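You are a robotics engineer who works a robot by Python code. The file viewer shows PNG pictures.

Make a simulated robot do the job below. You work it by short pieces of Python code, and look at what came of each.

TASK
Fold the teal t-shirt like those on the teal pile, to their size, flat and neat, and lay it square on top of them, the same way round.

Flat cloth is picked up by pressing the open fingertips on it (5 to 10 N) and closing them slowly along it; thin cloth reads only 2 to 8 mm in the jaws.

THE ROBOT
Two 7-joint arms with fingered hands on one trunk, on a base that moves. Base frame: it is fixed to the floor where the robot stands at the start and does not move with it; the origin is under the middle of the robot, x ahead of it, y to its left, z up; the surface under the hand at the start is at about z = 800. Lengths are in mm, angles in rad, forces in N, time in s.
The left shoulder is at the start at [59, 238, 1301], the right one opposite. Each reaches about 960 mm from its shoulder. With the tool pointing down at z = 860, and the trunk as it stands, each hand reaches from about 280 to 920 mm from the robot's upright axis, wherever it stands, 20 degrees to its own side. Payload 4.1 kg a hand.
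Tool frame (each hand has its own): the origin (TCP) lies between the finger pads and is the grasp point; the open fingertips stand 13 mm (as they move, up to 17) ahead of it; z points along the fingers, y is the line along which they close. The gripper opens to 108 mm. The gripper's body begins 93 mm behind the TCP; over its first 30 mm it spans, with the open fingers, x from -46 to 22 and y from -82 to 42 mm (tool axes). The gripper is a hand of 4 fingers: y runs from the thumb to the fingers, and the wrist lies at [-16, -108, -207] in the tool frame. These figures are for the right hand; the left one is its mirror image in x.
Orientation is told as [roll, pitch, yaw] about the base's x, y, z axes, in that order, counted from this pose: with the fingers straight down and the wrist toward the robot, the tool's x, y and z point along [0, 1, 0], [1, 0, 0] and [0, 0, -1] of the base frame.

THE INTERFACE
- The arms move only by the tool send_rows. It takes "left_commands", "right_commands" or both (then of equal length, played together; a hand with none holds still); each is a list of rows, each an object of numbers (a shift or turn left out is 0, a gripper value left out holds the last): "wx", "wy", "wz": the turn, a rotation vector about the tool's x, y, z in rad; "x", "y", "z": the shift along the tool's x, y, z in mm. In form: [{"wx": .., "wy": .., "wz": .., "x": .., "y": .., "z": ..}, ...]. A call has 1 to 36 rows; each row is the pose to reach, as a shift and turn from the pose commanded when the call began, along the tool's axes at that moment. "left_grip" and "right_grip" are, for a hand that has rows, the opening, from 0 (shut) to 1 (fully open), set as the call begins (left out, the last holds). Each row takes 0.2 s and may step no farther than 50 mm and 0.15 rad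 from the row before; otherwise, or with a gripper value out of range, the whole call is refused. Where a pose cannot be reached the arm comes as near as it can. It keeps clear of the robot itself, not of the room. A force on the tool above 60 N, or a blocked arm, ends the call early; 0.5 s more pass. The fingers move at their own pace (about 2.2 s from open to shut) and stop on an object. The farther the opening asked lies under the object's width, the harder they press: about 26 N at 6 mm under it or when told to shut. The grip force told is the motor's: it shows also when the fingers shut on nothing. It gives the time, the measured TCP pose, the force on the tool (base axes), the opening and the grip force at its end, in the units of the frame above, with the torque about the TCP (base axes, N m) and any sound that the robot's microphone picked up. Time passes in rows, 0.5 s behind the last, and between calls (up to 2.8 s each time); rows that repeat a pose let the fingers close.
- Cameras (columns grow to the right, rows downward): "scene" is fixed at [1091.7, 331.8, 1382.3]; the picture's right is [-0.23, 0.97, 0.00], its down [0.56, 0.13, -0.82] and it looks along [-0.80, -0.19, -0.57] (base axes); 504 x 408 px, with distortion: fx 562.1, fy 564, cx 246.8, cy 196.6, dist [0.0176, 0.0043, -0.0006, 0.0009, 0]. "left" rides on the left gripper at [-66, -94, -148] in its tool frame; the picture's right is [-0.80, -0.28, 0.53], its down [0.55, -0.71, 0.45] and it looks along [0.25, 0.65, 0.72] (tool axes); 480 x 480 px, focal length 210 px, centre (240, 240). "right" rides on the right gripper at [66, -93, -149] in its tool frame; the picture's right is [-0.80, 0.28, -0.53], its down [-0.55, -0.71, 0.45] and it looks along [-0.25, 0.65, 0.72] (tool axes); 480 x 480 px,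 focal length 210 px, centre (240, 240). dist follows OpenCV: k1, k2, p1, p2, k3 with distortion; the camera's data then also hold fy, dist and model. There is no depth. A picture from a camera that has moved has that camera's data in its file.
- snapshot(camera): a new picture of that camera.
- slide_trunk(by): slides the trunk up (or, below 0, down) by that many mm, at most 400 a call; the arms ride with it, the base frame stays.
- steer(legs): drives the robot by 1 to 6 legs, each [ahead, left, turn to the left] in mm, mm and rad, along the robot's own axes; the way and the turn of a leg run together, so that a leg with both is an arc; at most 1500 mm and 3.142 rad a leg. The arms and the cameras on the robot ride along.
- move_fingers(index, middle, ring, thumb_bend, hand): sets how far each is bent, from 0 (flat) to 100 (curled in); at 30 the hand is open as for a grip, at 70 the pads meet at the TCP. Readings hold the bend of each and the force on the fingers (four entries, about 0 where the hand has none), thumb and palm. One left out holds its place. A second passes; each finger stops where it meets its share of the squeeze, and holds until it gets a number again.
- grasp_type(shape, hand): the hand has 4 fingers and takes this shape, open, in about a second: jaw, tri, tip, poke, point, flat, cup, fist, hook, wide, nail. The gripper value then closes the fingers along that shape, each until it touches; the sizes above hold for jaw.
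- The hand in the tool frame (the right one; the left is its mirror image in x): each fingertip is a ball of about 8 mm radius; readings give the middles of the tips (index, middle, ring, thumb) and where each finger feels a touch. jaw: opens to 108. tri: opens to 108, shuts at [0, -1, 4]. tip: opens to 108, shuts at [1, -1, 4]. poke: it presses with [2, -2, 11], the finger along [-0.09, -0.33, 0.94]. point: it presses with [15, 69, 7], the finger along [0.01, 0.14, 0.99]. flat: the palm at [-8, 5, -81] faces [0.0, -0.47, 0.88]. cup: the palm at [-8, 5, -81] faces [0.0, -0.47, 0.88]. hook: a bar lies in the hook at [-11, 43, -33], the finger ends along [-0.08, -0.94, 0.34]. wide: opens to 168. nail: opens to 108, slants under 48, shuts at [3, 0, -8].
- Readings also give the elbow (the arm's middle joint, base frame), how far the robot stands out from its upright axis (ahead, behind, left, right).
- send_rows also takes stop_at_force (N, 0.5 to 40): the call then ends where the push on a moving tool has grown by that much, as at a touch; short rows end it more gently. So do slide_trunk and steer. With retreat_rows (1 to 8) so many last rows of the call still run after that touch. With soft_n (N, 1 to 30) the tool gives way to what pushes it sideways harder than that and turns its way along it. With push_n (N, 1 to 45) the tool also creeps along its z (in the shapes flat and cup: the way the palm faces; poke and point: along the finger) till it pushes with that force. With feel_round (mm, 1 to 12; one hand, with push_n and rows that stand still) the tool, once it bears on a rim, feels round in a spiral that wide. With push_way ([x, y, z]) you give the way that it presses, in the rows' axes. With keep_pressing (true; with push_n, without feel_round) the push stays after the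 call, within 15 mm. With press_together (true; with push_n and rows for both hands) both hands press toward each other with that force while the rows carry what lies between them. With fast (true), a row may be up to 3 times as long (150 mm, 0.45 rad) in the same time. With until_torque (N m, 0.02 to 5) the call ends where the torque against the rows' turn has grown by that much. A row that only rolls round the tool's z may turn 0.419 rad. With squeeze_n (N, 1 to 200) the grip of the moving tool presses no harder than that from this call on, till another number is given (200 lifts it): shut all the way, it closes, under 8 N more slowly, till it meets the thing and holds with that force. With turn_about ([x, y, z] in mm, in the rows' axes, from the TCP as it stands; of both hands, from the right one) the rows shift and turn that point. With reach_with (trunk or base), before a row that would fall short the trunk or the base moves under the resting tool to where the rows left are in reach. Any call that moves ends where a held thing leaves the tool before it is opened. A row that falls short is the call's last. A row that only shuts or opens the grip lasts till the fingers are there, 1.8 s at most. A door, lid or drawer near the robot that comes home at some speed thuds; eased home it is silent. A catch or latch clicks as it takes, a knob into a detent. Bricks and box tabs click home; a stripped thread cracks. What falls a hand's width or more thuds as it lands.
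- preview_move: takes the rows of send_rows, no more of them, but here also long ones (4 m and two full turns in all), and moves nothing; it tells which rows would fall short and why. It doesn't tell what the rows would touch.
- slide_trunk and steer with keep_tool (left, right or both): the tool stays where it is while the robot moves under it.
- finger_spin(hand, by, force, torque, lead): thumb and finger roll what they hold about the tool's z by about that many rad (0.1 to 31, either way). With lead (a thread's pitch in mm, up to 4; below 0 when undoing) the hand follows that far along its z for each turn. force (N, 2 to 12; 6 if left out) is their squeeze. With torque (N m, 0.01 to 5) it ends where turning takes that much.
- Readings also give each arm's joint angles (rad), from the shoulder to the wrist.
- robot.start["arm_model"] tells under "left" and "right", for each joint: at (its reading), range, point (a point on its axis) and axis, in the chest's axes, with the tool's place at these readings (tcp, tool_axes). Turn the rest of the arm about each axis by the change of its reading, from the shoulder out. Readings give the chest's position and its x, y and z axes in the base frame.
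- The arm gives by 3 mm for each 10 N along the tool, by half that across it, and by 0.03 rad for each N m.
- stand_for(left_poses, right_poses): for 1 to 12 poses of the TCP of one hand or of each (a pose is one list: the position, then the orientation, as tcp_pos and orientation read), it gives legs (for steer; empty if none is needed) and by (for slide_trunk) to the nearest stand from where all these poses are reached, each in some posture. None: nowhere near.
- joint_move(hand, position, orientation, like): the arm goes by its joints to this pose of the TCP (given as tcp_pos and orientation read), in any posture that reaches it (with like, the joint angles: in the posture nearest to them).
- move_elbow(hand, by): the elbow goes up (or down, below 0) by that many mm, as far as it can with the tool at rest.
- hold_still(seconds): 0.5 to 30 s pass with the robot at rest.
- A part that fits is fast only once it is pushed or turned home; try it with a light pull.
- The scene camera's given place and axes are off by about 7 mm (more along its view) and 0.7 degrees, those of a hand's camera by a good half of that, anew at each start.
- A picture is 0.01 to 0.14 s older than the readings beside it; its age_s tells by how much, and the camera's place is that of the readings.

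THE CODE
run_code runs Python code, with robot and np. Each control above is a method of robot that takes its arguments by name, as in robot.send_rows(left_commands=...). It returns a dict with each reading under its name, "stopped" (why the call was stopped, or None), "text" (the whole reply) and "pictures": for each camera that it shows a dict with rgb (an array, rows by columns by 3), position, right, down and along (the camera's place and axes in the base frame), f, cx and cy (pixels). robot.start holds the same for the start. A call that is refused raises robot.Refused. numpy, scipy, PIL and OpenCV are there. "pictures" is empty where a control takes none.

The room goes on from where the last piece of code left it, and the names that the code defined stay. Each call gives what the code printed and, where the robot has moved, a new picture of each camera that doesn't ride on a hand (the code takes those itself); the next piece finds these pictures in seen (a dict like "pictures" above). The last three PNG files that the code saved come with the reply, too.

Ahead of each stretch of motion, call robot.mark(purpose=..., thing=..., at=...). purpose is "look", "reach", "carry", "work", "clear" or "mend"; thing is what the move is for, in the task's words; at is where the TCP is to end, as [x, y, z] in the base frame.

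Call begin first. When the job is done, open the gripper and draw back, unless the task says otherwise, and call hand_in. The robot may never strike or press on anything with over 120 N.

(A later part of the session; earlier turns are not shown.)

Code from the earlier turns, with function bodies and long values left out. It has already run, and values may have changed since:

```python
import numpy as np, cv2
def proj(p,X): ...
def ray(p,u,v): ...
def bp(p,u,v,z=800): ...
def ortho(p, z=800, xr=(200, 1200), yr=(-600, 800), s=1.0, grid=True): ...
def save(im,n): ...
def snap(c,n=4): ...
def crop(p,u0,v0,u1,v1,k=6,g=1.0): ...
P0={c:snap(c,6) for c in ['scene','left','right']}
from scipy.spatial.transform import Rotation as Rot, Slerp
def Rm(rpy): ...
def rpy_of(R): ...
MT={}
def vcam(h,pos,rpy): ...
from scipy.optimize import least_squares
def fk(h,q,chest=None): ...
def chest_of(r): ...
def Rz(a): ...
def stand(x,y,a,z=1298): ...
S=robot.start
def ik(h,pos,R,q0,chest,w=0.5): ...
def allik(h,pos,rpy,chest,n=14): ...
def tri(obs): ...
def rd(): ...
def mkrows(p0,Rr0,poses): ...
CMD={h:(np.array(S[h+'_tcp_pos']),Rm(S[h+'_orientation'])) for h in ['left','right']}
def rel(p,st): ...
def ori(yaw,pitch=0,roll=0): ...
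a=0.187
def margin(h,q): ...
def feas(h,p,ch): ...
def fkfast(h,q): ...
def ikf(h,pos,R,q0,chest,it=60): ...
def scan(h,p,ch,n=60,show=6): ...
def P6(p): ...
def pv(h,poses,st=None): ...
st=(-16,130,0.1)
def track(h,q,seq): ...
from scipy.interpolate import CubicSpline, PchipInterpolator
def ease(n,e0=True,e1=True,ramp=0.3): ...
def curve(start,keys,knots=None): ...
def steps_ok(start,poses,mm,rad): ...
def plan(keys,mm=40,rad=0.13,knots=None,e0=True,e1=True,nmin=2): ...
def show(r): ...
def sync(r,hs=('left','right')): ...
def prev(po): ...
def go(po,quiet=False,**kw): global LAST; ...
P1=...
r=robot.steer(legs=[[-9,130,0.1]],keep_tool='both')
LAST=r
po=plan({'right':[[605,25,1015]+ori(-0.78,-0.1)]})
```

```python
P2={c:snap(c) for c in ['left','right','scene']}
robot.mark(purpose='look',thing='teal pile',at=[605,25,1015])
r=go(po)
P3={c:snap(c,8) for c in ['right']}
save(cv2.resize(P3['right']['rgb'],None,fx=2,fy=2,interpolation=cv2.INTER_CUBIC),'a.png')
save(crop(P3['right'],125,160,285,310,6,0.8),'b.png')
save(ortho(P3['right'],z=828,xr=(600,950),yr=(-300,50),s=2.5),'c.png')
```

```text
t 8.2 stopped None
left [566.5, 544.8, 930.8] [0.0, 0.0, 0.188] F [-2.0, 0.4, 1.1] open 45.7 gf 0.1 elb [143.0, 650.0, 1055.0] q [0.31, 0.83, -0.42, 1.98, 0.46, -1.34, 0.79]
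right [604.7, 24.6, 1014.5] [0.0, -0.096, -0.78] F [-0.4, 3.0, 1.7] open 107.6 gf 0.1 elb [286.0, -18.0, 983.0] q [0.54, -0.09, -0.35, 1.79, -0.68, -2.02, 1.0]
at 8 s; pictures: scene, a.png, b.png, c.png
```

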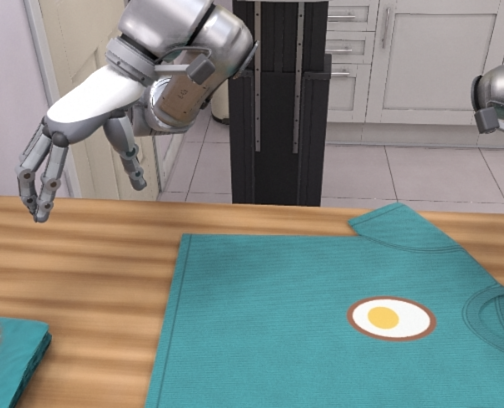

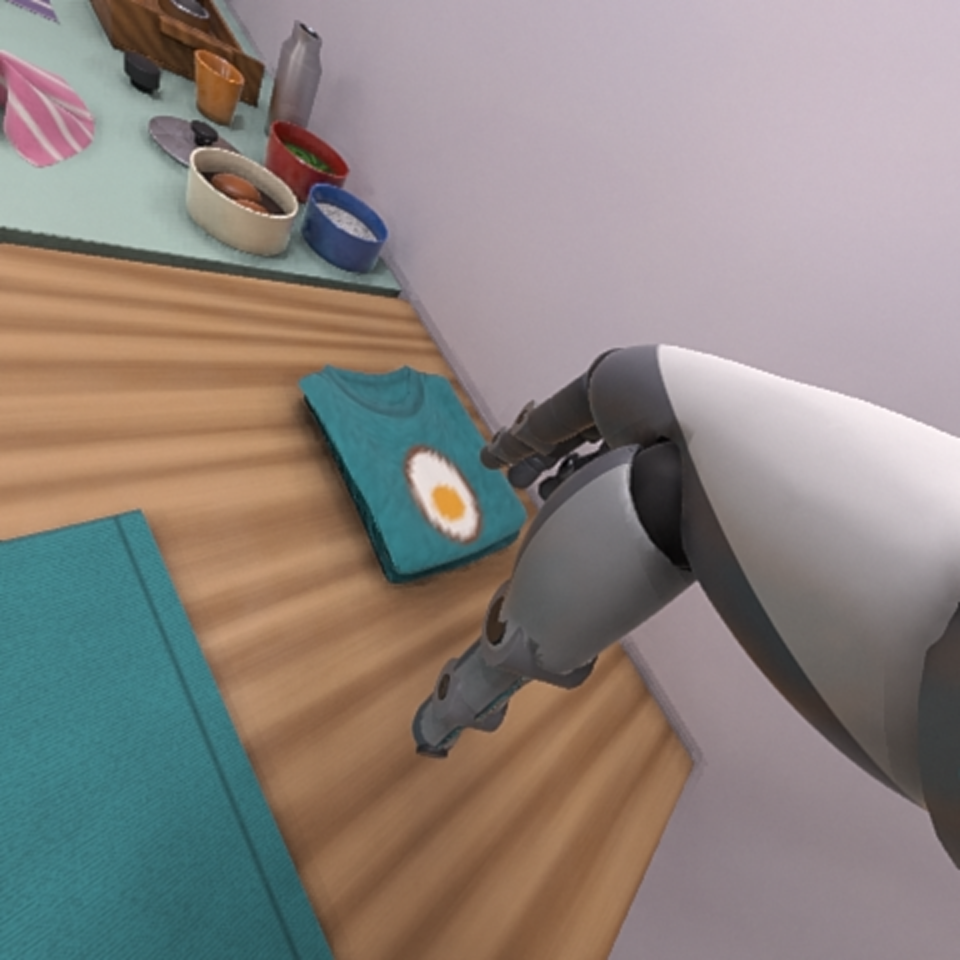

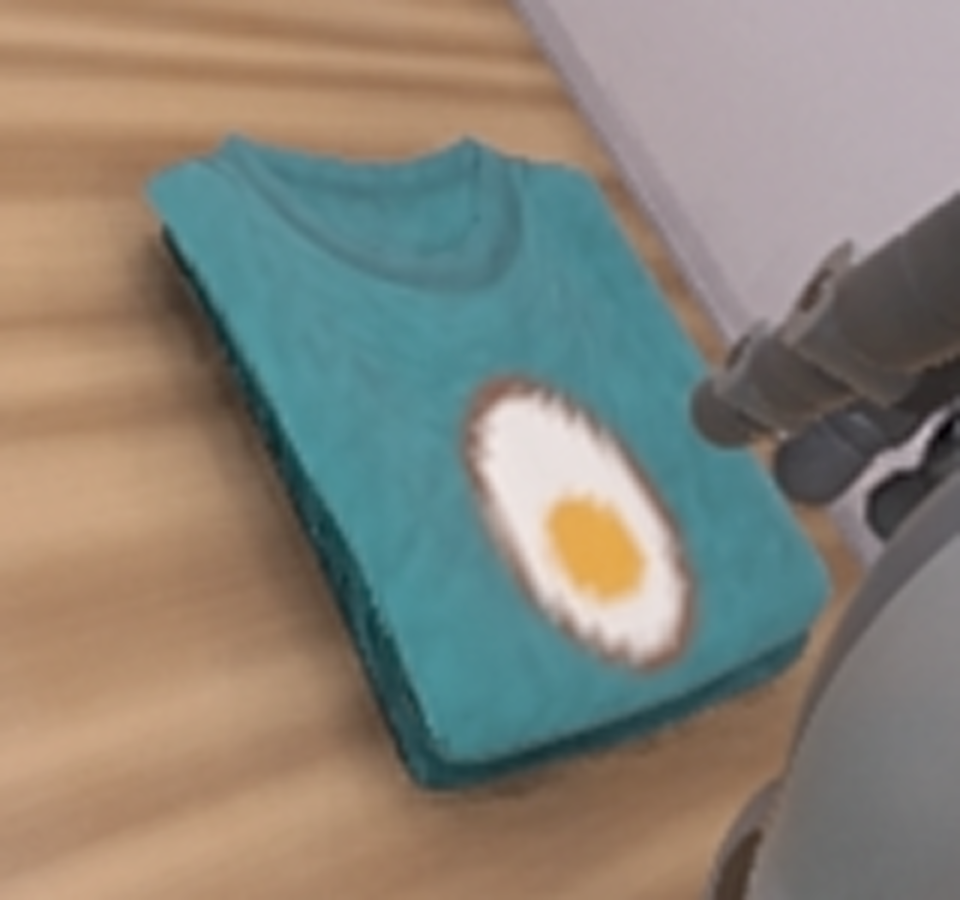

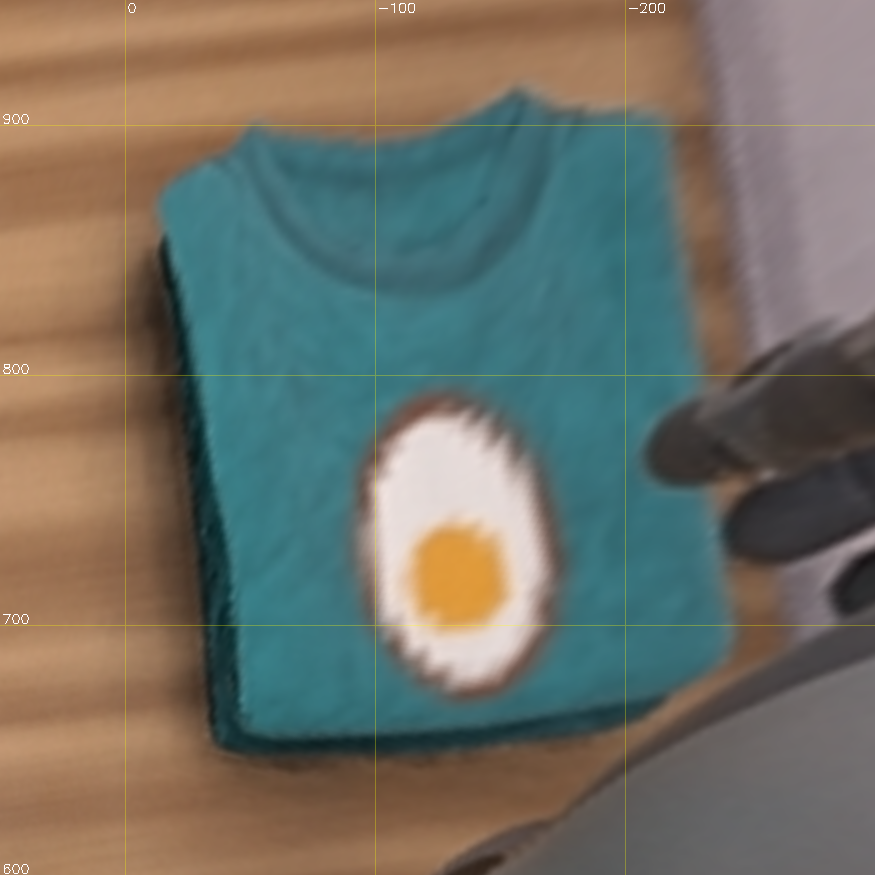

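```python
views=[('scene',P0['scene'],0),('left',P0['left'],0),('right',P0['right'],0),('left',P1['left'],0),('right',P1['right'],0),('left',P2['left'],1),('right',P2['right'],1),('right',P3['right'],1)]
def patch(p,x,y,z=801,w=45,s=2):
    return ortho(p,z,(x-w,x+w),(y-w,y+w),s,grid=False)
LM={'hemfar':(755,118),'hemnear':(397,56),'pitfar':(700,405),'slinfar':(742,397),'sltipfar':(781,503),'collfar':(537,580),'collnear':(420,560),'yolk':(518,380),'eggtop':(506,452),'eggbot':(526,332),'shfar':(640,556),'shnear':(335,500),'pitnear':(343,335)}
rows=[]
for c,p,_ in views:
    rows.append(np.hstack([cv2.resize(patch(p,*xy),(110,110)) for xy in LM.values()]))
save(np.vstack(rows),'a.png')
ims=[]
for h,p,tips in [('left',P1['left'],LAST['left_fingertips']),('right',P3['right'],LAST['right_fingertips'])]:
    im=crop(p,190,190,300,390,5).copy()
    t,A=MT[h];pc=dict(position=t,right=A[:,0],down=A[:,1],along=A[:,2],f=210.4,cx=240,cy=240)
    for tp in tips:
        uv=proj(pc,tp);rr=8*210.4/((np.array(tp)-t)@A[:,2])
        cv2.circle(im,(int((uv[0]-190)*5),int((uv[1]-190)*5)),int(rr*5),(255,0,0),1)
    ims.append(im)
save(np.hstack(ims),'b.png')
```

```text
at 8 s; pictures: a.png, b.png
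```

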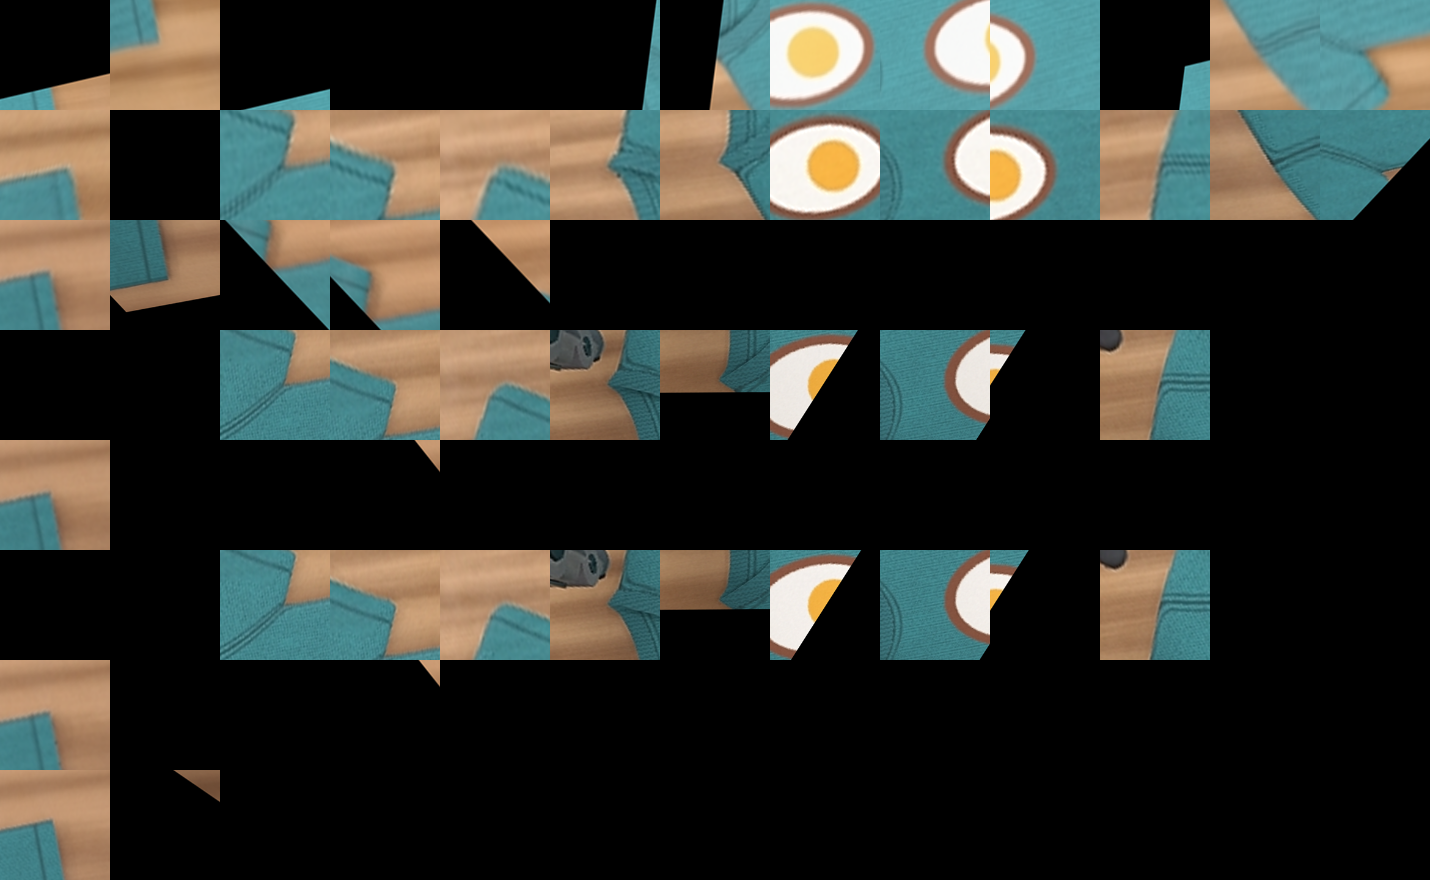

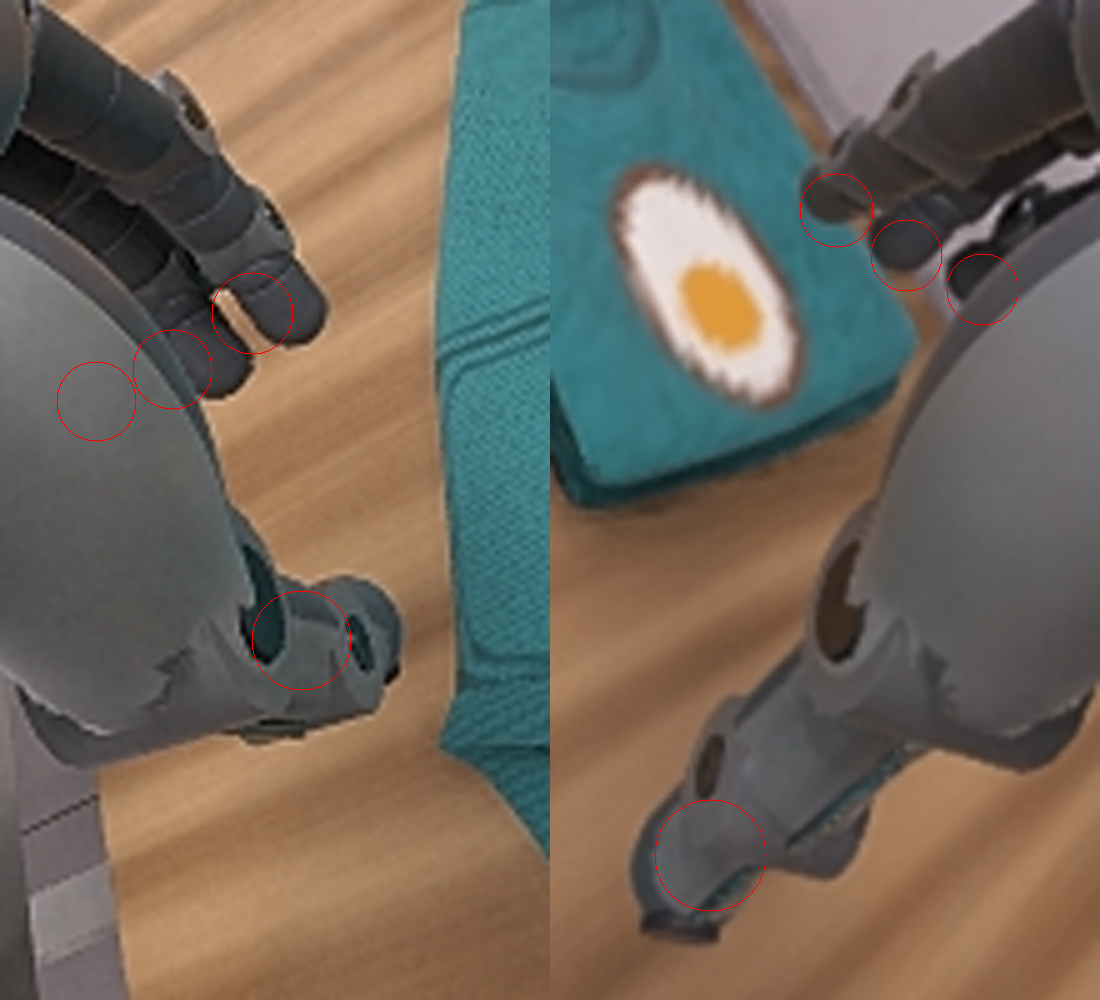

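```python
def feat(im):
    f=im.astype(np.float32)+8;l=f.sum(2)
    g=(f[...,0]-f[...,2])/l
    return cv2.GaussianBlur(g,(0,0),1.5)
use={'hemfar':[2,1,4,6,7],'hemnear':[2,0],'pitfar':[3,1,5],'slinfar':[3,1,5],'sltipfar':[3,1,5],'collfar':[3,1,5],'yolk':[1,0],'eggtop':[1,0,3,5],'eggbot':[1,0],'shnear':[1,0]}
LM['eggtop']=(506,440);LM['collfar']=(537,572);LM['shnear']=(337,493)
obs=[]
for k,vs in use.items():
    x,y=LM[k];w=14 if k in('collfar','eggtop','hemnear') else 22
    if k=='yolk': w=26
    if k=='shnear':
        F=lambda im:cv2.GaussianBlur(im[...,1].astype(np.float32),(0,0),2)
    else: F=feat
    if k=='hemnear': x,y=397,56
    T=F(patch(views[vs[0]][1],x,y,w=w))
    for v in vs:
        I=F(patch(views[v][1],x,y,w=w+24))
        m=cv2.matchTemplate(I,T,cv2.TM_CCOEFF_NORMED);_,mx,_,(c,r_)=cv2.minMaxLoc(m)
        X=np.array([x-(r_-48)/2,y-(c-48)/2,801])
        obs.append((k,v,proj(views[v][1],X)));print(k,v,round(mx,2),X[:2]-[x,y])
```

```text
hemfar 2 1.0 [0. 0.]
hemfar 1 1.0 [ -5. -17.]
hemfar 4 1.0 [-1.  -0.5]
hemfar 6 1.0 [-0.5  0. ]
hemfar 7 1.0 [ 1.5 -2.5]
hemnear 2 1.0 [0. 0.]
hemnear 0 0.98 [14.5  7.5]
pitfar 3 1.0 [0. 0.]
pitfar 1 0.99 [-2.  1.]
pitfar 5 1.0 [0. 0.]
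slinfar 3 1.0 [0. 0.]
slinfar 1 0.99 [-2.  1.]
slinfar 5 1.0 [0. 0.]
sltipfar 3 1.0 [0. 0.]
sltipfar 1 0.99 [-2.   0.5]
sltipfar 5 1.0 [0. 0.]
collfar 3 1.0 [0. 0.]
collfar 1 0.99 [-1.5 -0.5]
collfar 5 1.0 [0. 0.]
yolk 1 1.0 [0. 0.]
yolk 0 1.0 [ 3.  16.5]
eggtop 1 1.0 [0. 0.]
eggtop 0 1.0 [ 1.5 16. ]
eggtop 3 0.99 [ 0.5 -0.5]
eggtop 5 0.99 [ 0.5 -0.5]
eggbot 1 1.0 [0. 0.]
eggbot 0 1.0 [ 3.5 17. ]
shnear 1 1.0 [0. 0.]
shnear 0 0.64 [ 4.  13.5]
at 8 s; pictures: none, as the robot has not moved
```

```python
extra=[('pFL',1,(417.3,58.5)),('pFL',2,(234.9,214.5)),('pFL',7,(148.8,190.5)),('pCL',1,(422.7,46.7)),('pCL',7,(163.2,181.7)),('pCR',1,(458.7,15)),('pCR',7,(202.9,182.4)),
('pNL',0,(48.1,323.4)),('pNL',2,(217,292)),('pNL',7,(199.2,285.8)),('gc',1,(279,138)),('gc',2,(136.3,107.8)),('gc',3,(322,87)),('gf',1,(209.5,102)),('gf',2,(215,39)),('gf',3,(233,40))]
tipobs=[('left',[-9.1,30.3,3.4],(248,252)),('left',[10.9,30,3.7],(233,262.6)),('right',[9.1,60.4,4],(245.4,228.4)),('right',[-9.8,61.4,4],(260,237.6)),('left',[-8.8,61.1,3.4],(238.5,229)),('left',[10.2,61.5,4.5],(224.5,239))]
def cor(c,p,C=None):
    C=CAL if C is None else C
    A=np.stack([p['right'],p['down'],p['along']],1);d=C[c]
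    A2=A@cv2.Rodrigues(np.array(d[3:]))[0];q=dict(p)
    q['position']=p['position']+A@d[:3];q['right'],q['down'],q['along']=A2.T
    return q
n1=list(use);n2=sorted({e[0] for e in extra})
X2={k:tri([(views[v][1],*uv) for kk,v,uv in extra if kk==k])[0] for k in n2}
def unpack(x):
    C={c:x[6*i:6*i+6]*[1,1,1,1e-3,1e-3,1e-3] for i,c in enumerate(['scene','left','right'])};z=x[18]
    L={k:np.r_[x[19+2*i:21+2*i],z] for i,k in enumerate(n1)};o=19+2*len(n1)
    L.update({k:x[o+3*i:o+3*i+3] for i,k in enumerate(n2)});return C,z,L
def res(x):
    C,z,L=unpack(x);r=[];V=[cor(c,p,C) for c,p,_ in views]
    for k,v,uv in obs: r+=list((proj(V[v],L[k])-uv)/(0.4 if k!='shnear' else 1.2))
    for k,v,uv in extra: r+=list((proj(V[v],L[k])-uv)/1.0)
    for h,tp,uv in tipobs:
        t,A=MT[h];pc=cor(h,dict(position=t,right=A[:,0],down=A[:,1],along=A[:,2],f=210.4,cx=240,cy=240),C)
        r+=list((proj(pc,tp)-uv)/2.0)
    r+=list(x[:6]/[5,5,7,8,8,8])+list(x[6:12]/[3,3,4,5,5,5])+list(x[12:18]/[3,3,4,5,5,5])+[(z-801)/5]
    return np.array(r)
x0=np.r_[np.zeros(18),801,np.ravel([LM[k] for k in n1]),np.ravel([X2[k] for k in n2])]
sol=least_squares(res,x0,loss='soft_l1');CAL,ZT,L=unpack(sol.x)
np.set_printoptions(suppress=True,linewidth=160)
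print(sol.x[:19].round(1));print({k:v.round(1).tolist() for k,v in L.items()});print(np.round(sol.fun,1))
V=[cor(c,p) for c,p,_ in views]
def mosaic(ps,z,xr,yr,s):
    out=None
    for p in ps:
        im=ortho(p,z,xr,yr,s,grid=False)
        if out is None: out=im
        else:
            m=cv2.erode((out.sum(2)>0).astype(np.uint8),np.ones((7,7)))==0;out[m]=im[m]
    return addgrid(out,xr,yr,s)
def addgrid(im,xr,yr,s,st=50):
    ov=im.copy()
    for x in range(int(np.ceil(xr[0]/st)*st),int(xr[1]),st):
        r=int((xr[1]-x)*s);cv2.line(ov,(0,r),(im.shape[1],r),(255,255,0),1)
        for I in(im,ov):cv2.putText(I,str(x),(2,r-2),0,0.45,(255,255,255),1)
    for y in range(int(np.ceil(yr[0]/st)*st),int(yr[1]),st):
        c=int((yr[1]-y)*s);cv2.line(ov,(c,0),(c,im.shape[0]),(255,255,0),1)
        for I in(im,ov):cv2.putText(I,str(y),(c+2,12),0,0.45,(255,255,255),1)
    return cv2.addWeighted(im,0.75,ov,0.25,0)
save(mosaic([V[1],V[0],V[2]],ZT,(200,820),(0,640),2),'a.png')
```

```text
[ -2.2  -0.3  -4.1  11.5  -4.6  14.2  -6.6   2.3   1.9   2.4  -1.7   1.6   1.8   2.1   5.7  -5.7   1.9  -1.  805.8]
{'hemfar': [749.1, 110.8, 805.8], 'hemnear': [399.9, 51.5, 805.8], 'pitfar': [698.0, 413.2, 805.8], 'slinfar': [739.6, 405.2, 805.8], 'sltipfar': [778.7, 509.9, 805.8], 'collfar': [537.2, 578.3, 805.8], 'yolk': [519.0, 388.1, 805.8], 'eggtop': [506.9, 447.5, 805.8], 'eggbot': [526.7, 340.4, 805.8], 'shnear': [339.4, 499.7, 805.8], 'gc': [1016.8, 351.1, 794.0], 'gf': [1882.8, 477.1, 792.8], 'pCL': [891.8, -53.4, 828.7], 'pCR': [910.6, -162.4, 824.1], 'pFL': [861.6, -14.6, 831.3], 'pNL': [652.2, -47.0, 835.9]}
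[-0.1  0.1 -0.4  0.1  0.1 -0.3  0.3  0.4 -0.1  0.2 -0.2 -0.2 -0.3 -0.4 -0.   0.   0.3 -0.2 -0.1  0.1 -0.1  0.   0.3 -0.1 -0.1  0.  -0.1 -0.   0.4 -0.  -0.1
 -0.   0.1  0.1 -0.3 -0.4  0.   0.1 -0.1 -0.1 -0.  -0.1  0.2  0.1 -0.   0.3  0.   0.  -0.1  0.1 -0.   0.1 -0.   0.   0.4 -0.2  0.4 -0.   0.2 -0.   0.2  0.2
 -0.4 -0.1  0.   0.  -0.  -0.   0.3  0.1 -0.2 -0.3  0.4  0.2  0.3 -0.1  0.4  0.   0.5  2.4  0.4 -0.7  0.1 -0.1 -1.  -1.8 -0.8  0.7  0.   0.1 -0.1 -0.5 -0.7
 -0.2 -0.   0.1 -0.1  0.2 -0.   0.3  0.2  0.3 -0.4 -0.1 -0.6  1.4 -0.6  1.8 -2.2  0.8  0.5  0.5 -0.3  0.3  0.6  0.7  1.4 -1.1  0.4 -0.2  1. ]
at 8 s; pictures: a.png
```

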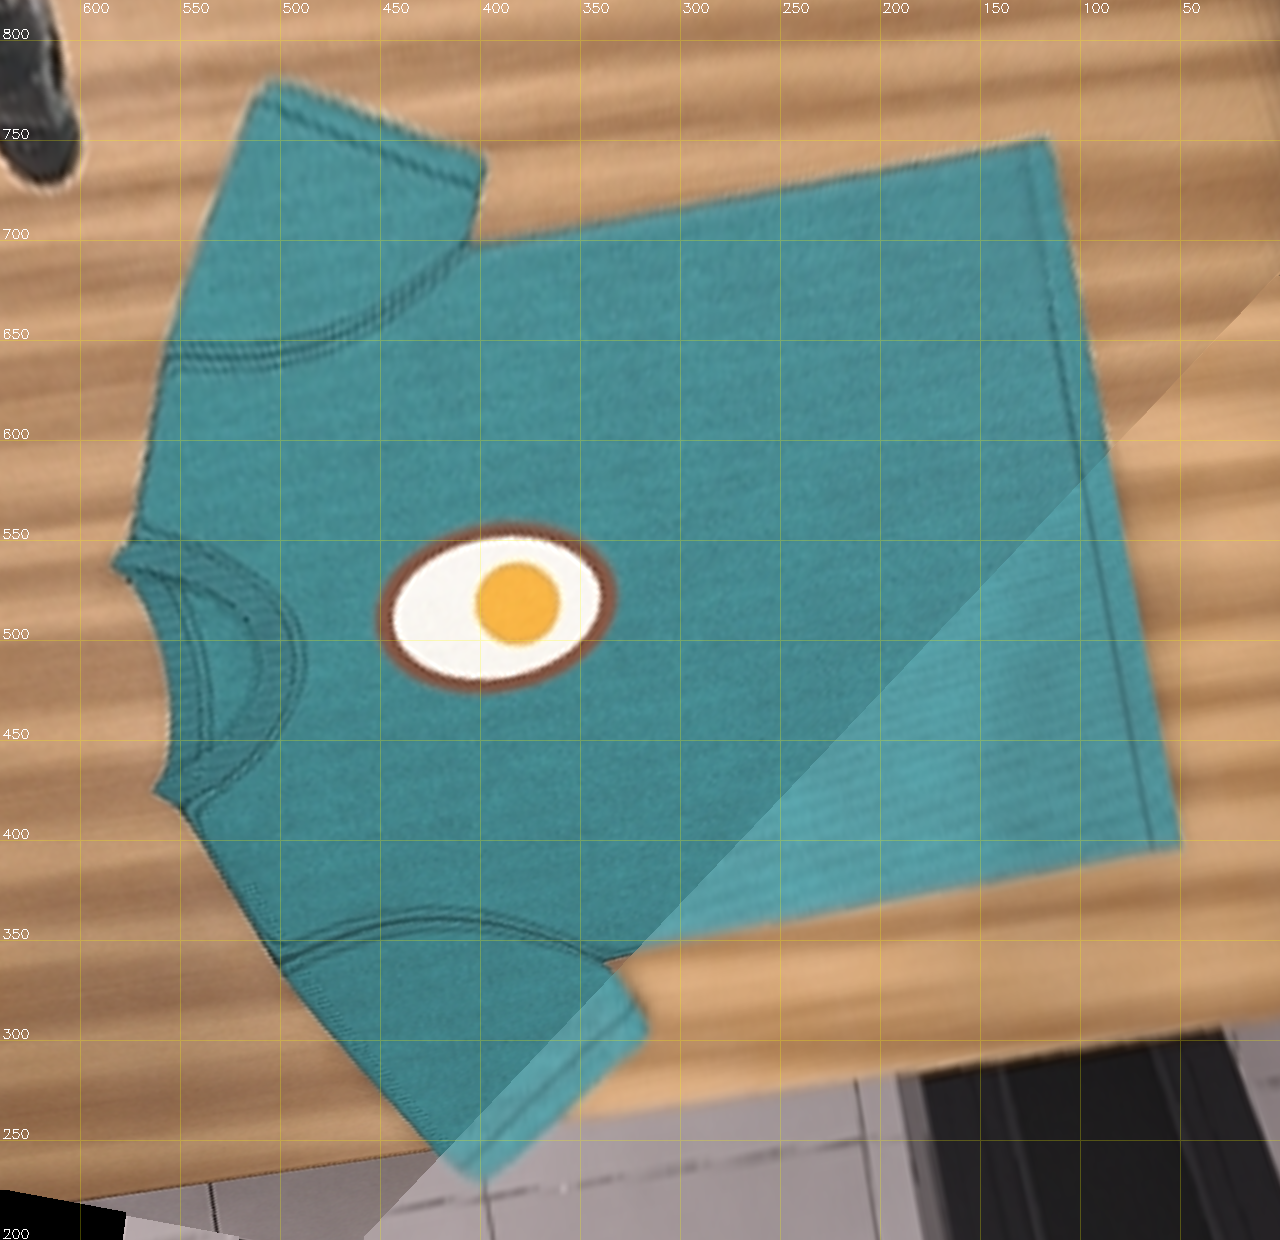

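```python
ims=[mosaic([V[i]],831,(620,940),(-280,20),2) for i in (7,2,1)]
save(np.hstack(ims),'a.png')
save(mosaic([V[7]],803,(300,1100),(-420,150),1.3),'b.png')
# egg centre / yolk triangulation between the two right views
print(tri([(V[7],125+594/6-.5,160+547/6-.5),(V[2],200+442/8-.5,195+722/8-.5)]))
print(tri([(V[7],125+510/6-.5,160+374/6-.5),(V[2],200+465/8-.5,195+510/8-.5)]))
```

```text
(array([ 704.57430185, -115.21329615,  848.71805963]), [[-0.2, 0.4], [0.4, -0.2]])
(array([763.50412838, -99.40480603, 859.74083481]), [[-0.7, 1.4], [1.1, -0.8]])
at 8 s; pictures: a.png, b.png
```

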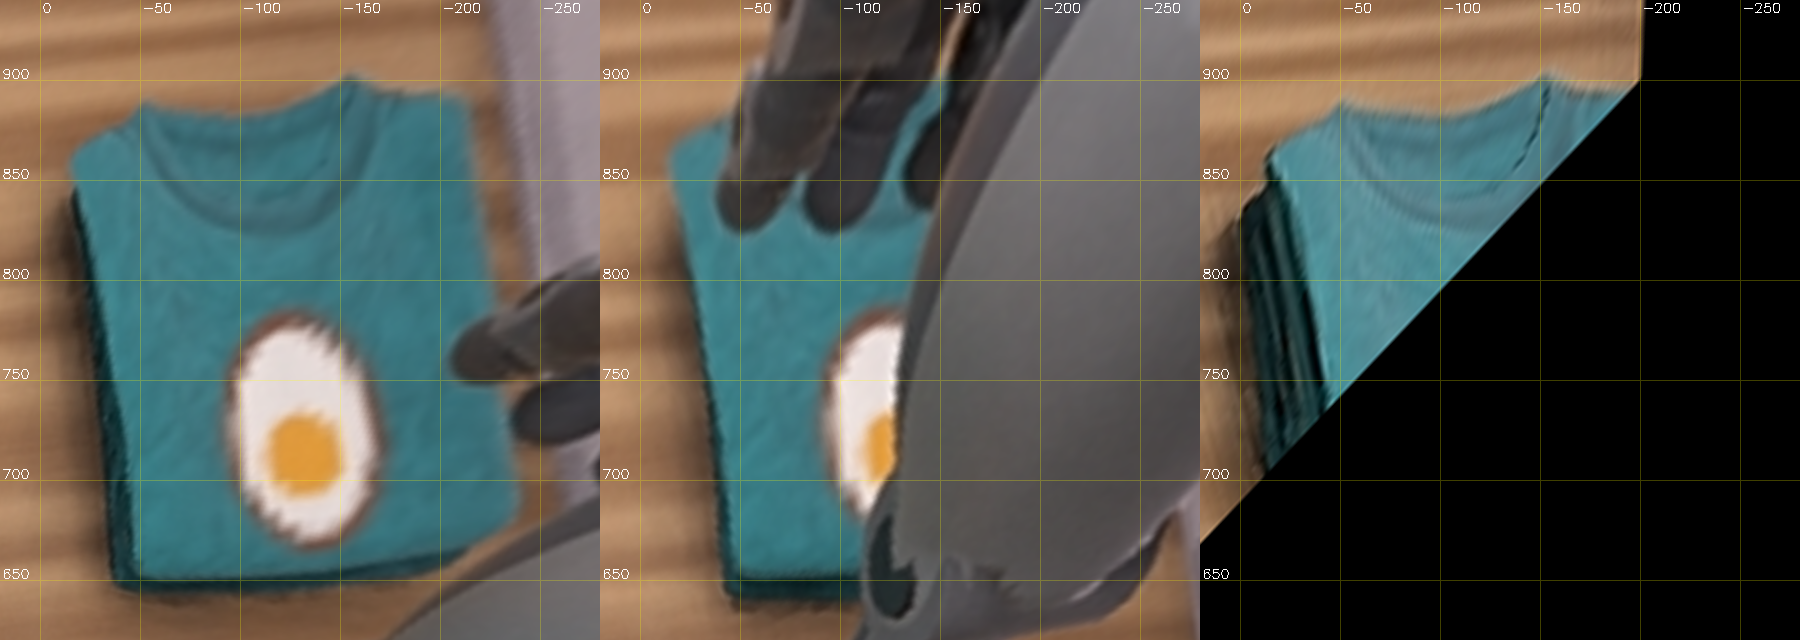

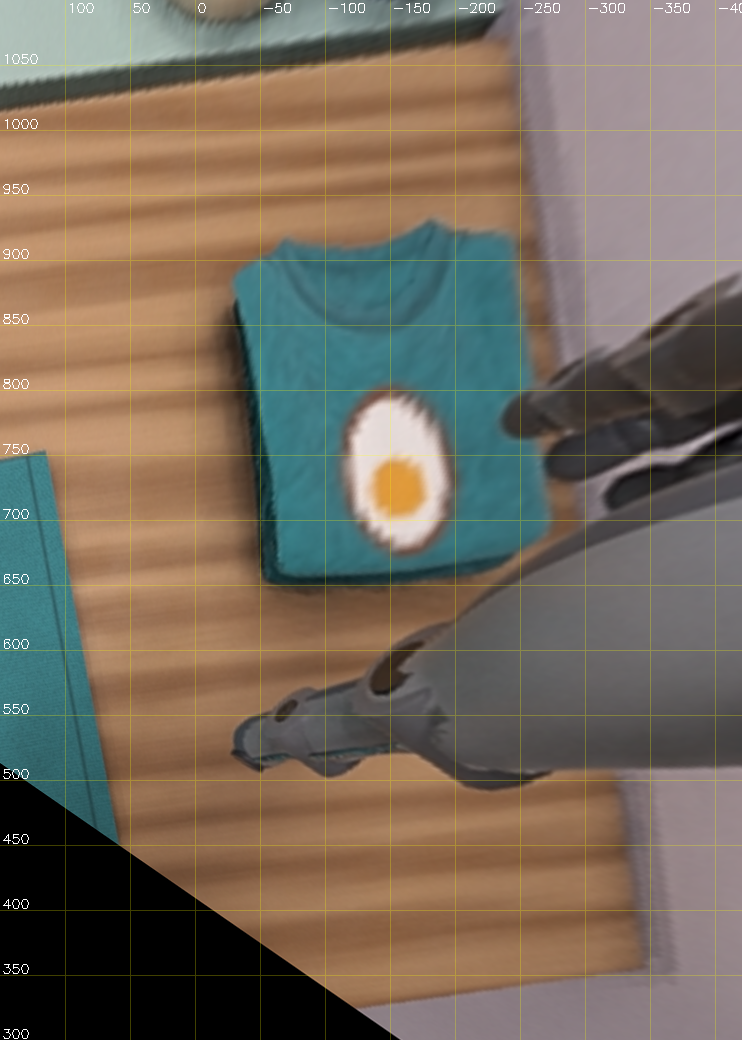

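```python
a=0.188;O=np.array([574,82.5]);U=np.array([-np.sin(a),np.cos(a)]);Vv=np.array([np.cos(a),np.sin(a)])
def sp(u,v,z,pitch=0,yaw=0,roll=0):
    q=O+u*U+v*Vv;return [q[0],q[1],z]+ori(a+yaw,pitch,roll)
po=plan({'left':[sp(449,95,875),sp(447,101,830)],'right':[sp(0,85,900,0,-0.15),sp(22,101,830)]},knots=[0,0.72,1])
r=prev(po)
if 'every row' in r['text']:
    robot.mark(purpose='reach',thing='teal t-shirt, far fold line',at=sp(22,101,815)[:3])
    r=go(po,right_grip=0.42)
def look(zs=805,xr=(250,850),yr=(-20,660),s=1.6,cams=('left','right','scene')):
    global Q
    Q={c:cor(c,snap(c,3)) for c in cams}
    save(np.hstack([cv2.resize(Q[c]['rgb'],None,fx=1.7,fy=1.7,interpolation=cv2.INTER_CUBIC) for c in ('left','right')]),'hands.png')
    return Q
look()
```

```text
11 rows ['every row is in reach']
t 10.9 stopped None
left [589.4, 540.1, 830.3] [0.0, 0.0, 0.187] F [-1.6, -0.1, 1.4] open 45.7 gf 0.1 elb [146.0, 613.0, 1021.0] q [0.3, 0.7, -0.51, 1.72, 0.33, -1.12, 0.75]
right [668.5, 122.3, 830.3] [-0.003, -0.003, 0.185] F [-1.6, 0.1, 1.5] open 45.7 gf 0.0 elb [305.0, -129.0, 985.0] q [0.53, 0.23, -0.7, 1.5, 0.07, -1.25, 0.78]
at 11 s; pictures: scene, hands.png
```

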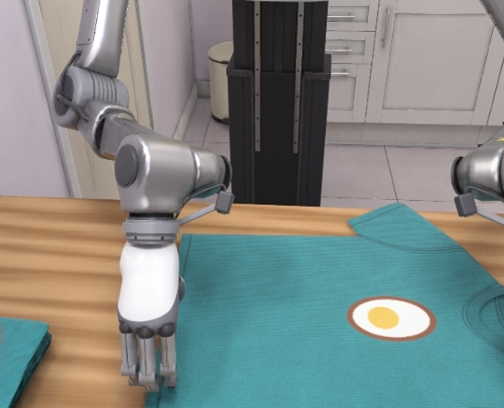

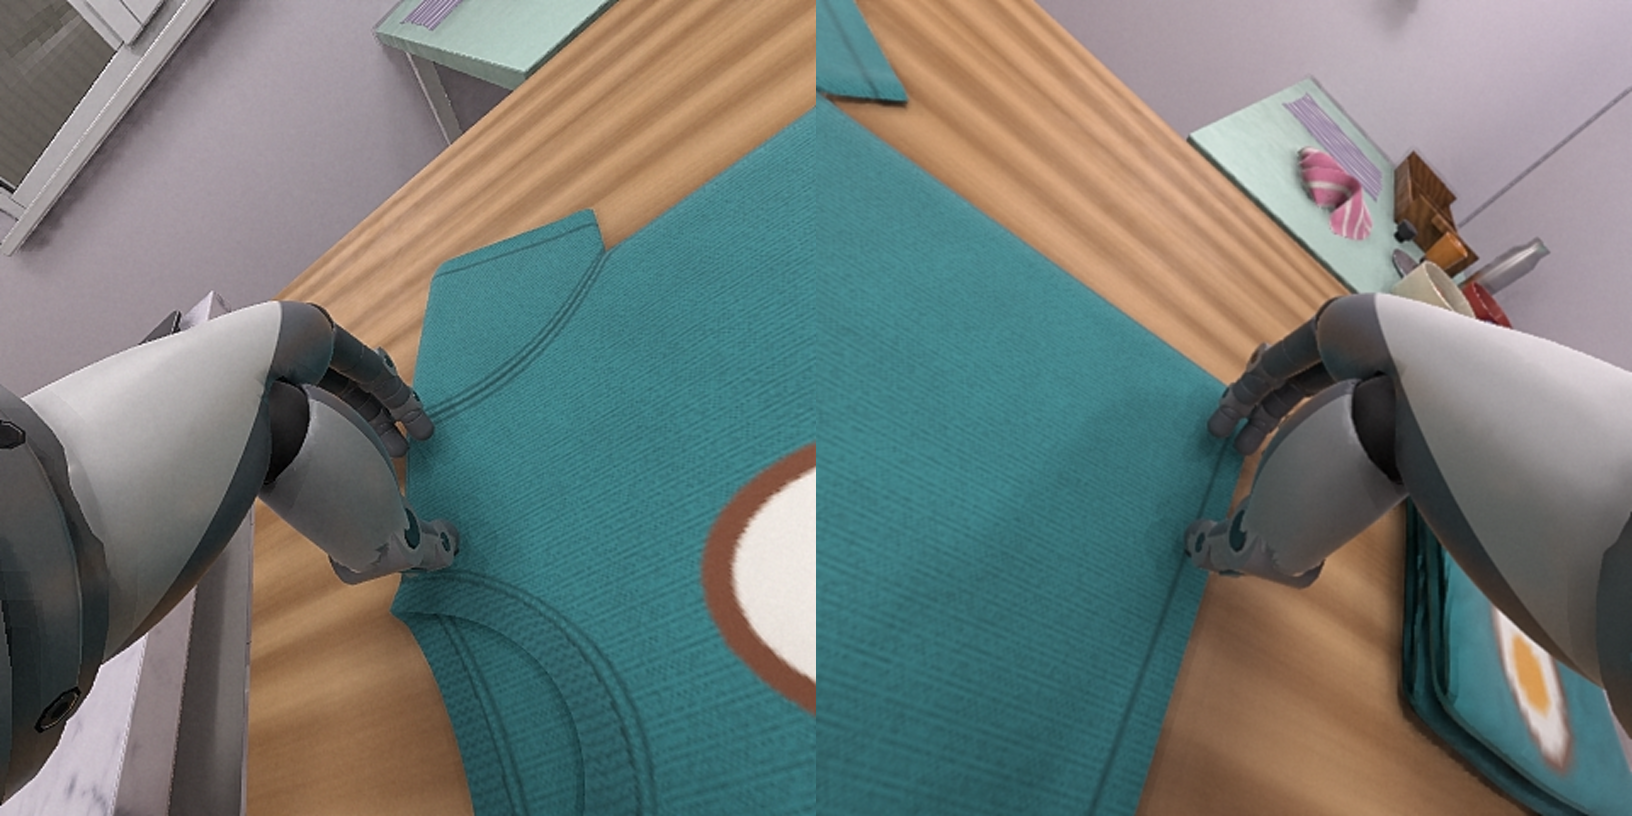

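```python
def tips(r,h):
    return np.array(r[h+'_tcp_pos'])+np.array(r[h+'_fingertips'])@Rm(r[h+'_orientation']).T
def tipview(Q,r,z=805,w=110,s=3.5):
    ims=[]
    for h in ['left','right']:
        c=r[h+'_tcp_pos'];xr=(int(c[0])-w,int(c[0])+w);yr=(int(c[1])-w,int(c[1])+w)
        im=mosaic([Q[h]],z,xr,yr,s)
        for t in tips(r,h): cv2.circle(im,(int((yr[1]-t[1])*s),int((xr[1]-t[0])*s)),int(5*s),(255,0,0),1)
        ims.append(im)
    return np.hstack(ims)
Q4=Q
save(tipview(Q,LAST),'a.png')
```

```text
at 11 s; pictures: a.png
```

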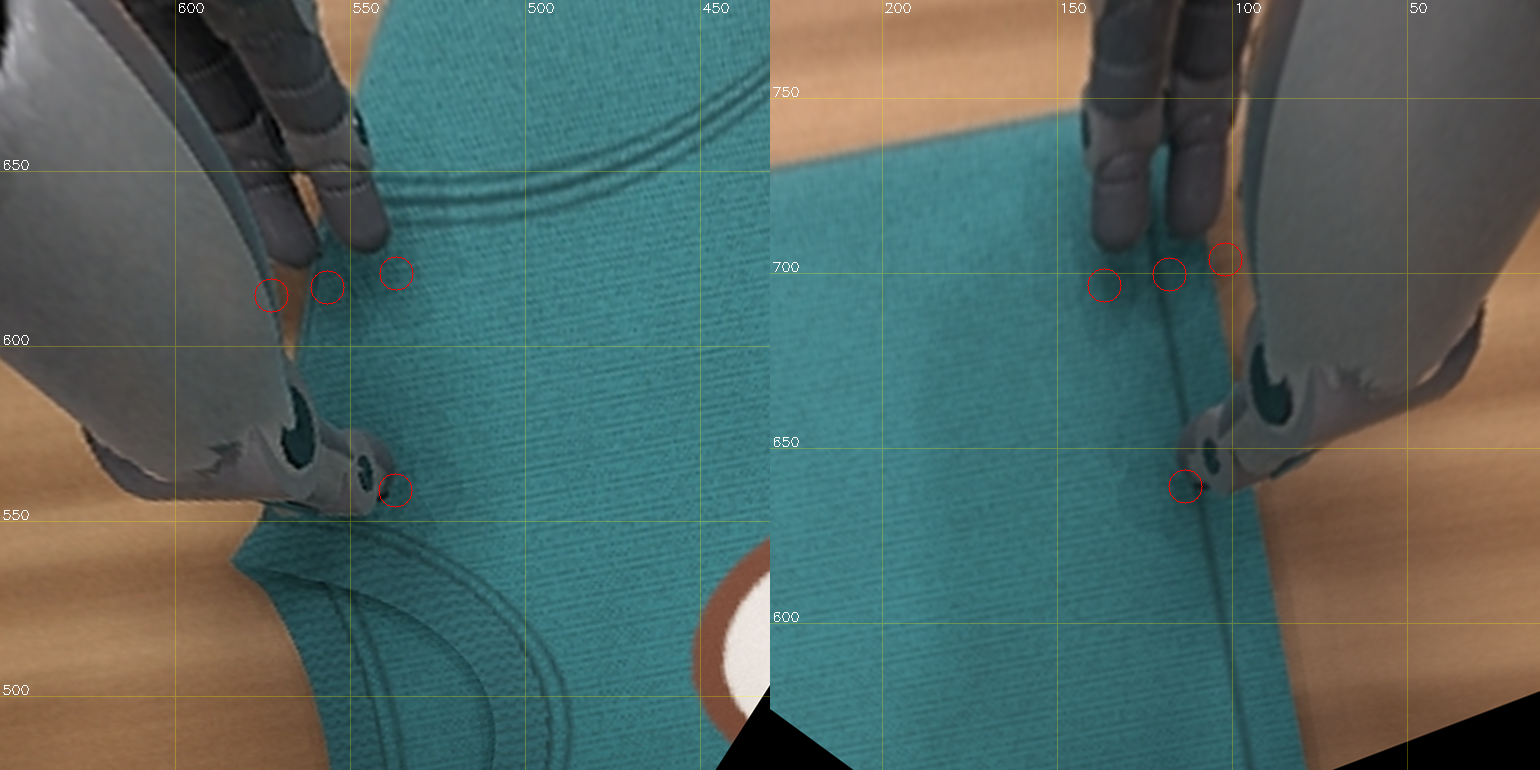

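```python
def still(n,hs=('left','right')): return {h:[CMD[h]]*n for h in hs}
robot.mark(purpose='reach',thing='teal t-shirt, far fold line',at=sp(22,101,815)[:3])
r=go(still(5),push_n=7)
print(r['text'])
```

```text
t 12.4 stopped None
left [589.8, 540.5, 823.4] [0.0, 0.0, 0.189] F [-1.3, 0.1, 0.8] open 45.7 gf 0.0 elb [146.0, 611.0, 1019.0] q [0.3, 0.7, -0.52, 1.7, 0.32, -1.1, 0.75]
right [668.9, 122.7, 823.0] [-0.003, -0.003, 0.185] F [-1.3, 0.5, 1.5] open 45.7 gf 0.0 elb [303.0, -128.0, 984.0] q [0.52, 0.22, -0.7, 1.48, 0.07, -1.23, 0.78]
clock: 12.4
left_tcp_pos: [589.8, 540.5, 823.4]
left_orientation: [0.0, 0.0, 0.189]
left_wrist_force: [-1.3, 0.1, 0.8]
left_mean force: [-1.52, 0.06, 1.22]
left_ft_torque: [0.0, -0.24, 0.03]
left_opening: 45.7
left_finger_force: 0.0
left_shape: jaw
left_bend: [53.0, 54.0, 53.0, 53.0]
left_finger forces: [0.0, 0.0, 0.0, 0.1, 0.1, 0.0]
left_fingertips: [[-9.1, 30.3, 3.4], [10.9, 30.0, 3.7], [27.2, 30.9, 0.0], [2.6, -30.7, 3.0]]
left_joint angles: [0.295, 0.698, -0.515, 1.705, 0.325, -1.1, 0.752]
left_elbow: [146.0, 611.0, 1019.0]
right_tcp_pos: [668.9, 122.7, 823.0]
right_orientation: [-0.003, -0.003, 0.185]
right_wrist_force: [-1.3, 0.5, 1.5]
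right_mean force: [-1.41, 0.49, 1.37]
right_ft_torque: [-0.11, 0.01, 0.14]
right_opening: 45.7
right_finger_force: 0.0
right_shape: jaw
right_bend: [53.0, 53.0, 53.0, 53.0]
right_finger forces: [0.0, 0.0, 0.0, 0.1, 0.0, 0.0]
right_fingertips: [[8.8, 30.0, 4.3], [-10.2, 29.7, 3.8], [-26.7, 31.0, 0.3], [-3.5, -30.8, 2.9]]
right_joint angles: [0.525, 0.223, -0.703, 1.485, 0.068, -1.23, 0.777]
right_elbow: [303.0, -128.0, 984.0]
left joints allow a turn about the tool's z of: [3.491, -2.793]
right joints allow a turn about the tool's z of: [1.92, -2.094]
trunk travel left (down, up): [-805.0, 135.0]
robot x, y, heading: [-12.1, 127.5, 0.093]
stands out: [750.0, 290.0, 550.0, 360.0]
chest position: [-10.5, 129.2, 1298.5]
chest axes: [[0.9954, 0.096, -0.0037], [-0.096, 0.9954, -0.0011], [0.0036, 0.0014, 1.0]]
at 12 s; pictures: scene
```

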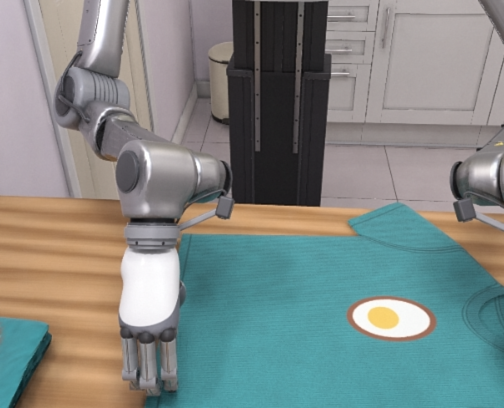

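```python
r=go(still(12),push_n=7)
print([l for l in r['text'].split('\n') if 'force' in l or 'touch' in l or 'push' in l])
```

```text
t 15.3 stopped None
left [589.9, 540.2, 813.9] [0.0, -0.002, 0.189] F [-1.8, -0.3, 6.2] open 45.7 gf 0.1 elb [146.0, 607.0, 1015.0] q [0.29, 0.68, -0.52, 1.68, 0.31, -1.08, 0.75]
right [668.6, 122.5, 814.5] [-0.003, -0.005, 0.185] F [-1.1, 0.6, 7.8] open 44.1 gf 0.1 elb [302.0, -126.0, 983.0] q [0.52, 0.22, -0.71, 1.46, 0.06, -1.2, 0.78]
['left_wrist_force: [-1.8, -0.3, 6.2]', 'left_mean force: [-1.41, 0.41, 4.66]', 'left_finger_force: 0.1', 'left_finger forces: [0.0, 0.0, 0.1, 0.0, 0.0, 0.0]', 'right_wrist_force: [-1.1, 0.6, 7.8]', 'right_mean force: [-1.23, 0.59, 3.83]', 'right_finger_force: 0.1', 'right_finger forces: [0.1, 0.0, 0.0, 0.0, 0.0, 0.0]']
at 15 s; pictures: scene
```

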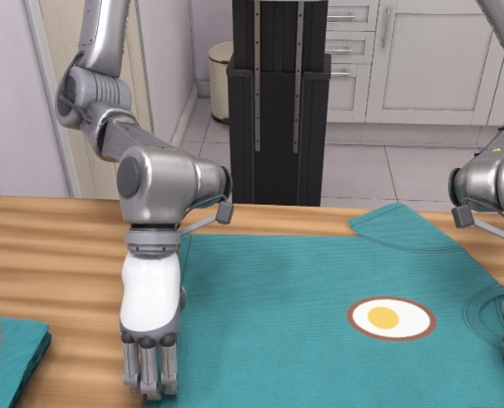

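```python
robot.mark(purpose='work',thing='teal t-shirt, pinch the far fold line',at=sp(22,101,814)[:3])
r=go(still(10),push_n=8,left_grip=0,right_grip=0,squeeze_n=7.5)
print([l for l in r['text'].split('\n') if 'force' in l or 'touch' in l or 'push' in l or 'tips' in l])
look()
```

```text
t 17.8 stopped None
left [590.9, 540.0, 814.7] [0.0, -0.003, 0.188] F [-0.2, -0.3, 8.5] open 0.0 gf 7.2 elb [147.0, 606.9, 1016.0] q [0.3, 0.68, -0.52, 1.67, 0.31, -1.07, 0.75]
right [668.9, 122.6, 814.9] [-0.002, -0.003, 0.185] F [-2.4, -0.2, 8.6] open 0.0 gf 7.6 elb [302.0, -126.0, 983.0] q [0.52, 0.22, -0.71, 1.46, 0.06, -1.21, 0.78]
['left_wrist_force: [-0.2, -0.3, 8.5]', 'left_mean force: [-0.66, -0.02, 7.87]', 'left_finger_force: 7.2', 'left_finger forces: [0.0, 0.1, 0.0, 0.0, 0.0, 0.1]', 'left_fingertips: [[-9.2, 3.6, 5.5], [9.9, 3.5, 5.3], [27.7, 0.2, 1.7], [-0.4, -13.5, 4.9]]', 'right_wrist_force: [-2.4, -0.2, 8.6]', 'right_mean force: [-1.29, 0.47, 8.41]', 'right_finger_force: 7.6', 'right_finger forces: [0.0, 0.0, 0.0, 0.0, 0.0, 0.1]', 'right_fingertips: [[8.7, 1.4, 3.9], [-8.5, 3.8, 4.2], [-26.6, 0.8, 1.7], [0.2, -13.9, 4.1]]']
at 18 s; pictures: scene, hands.png
```

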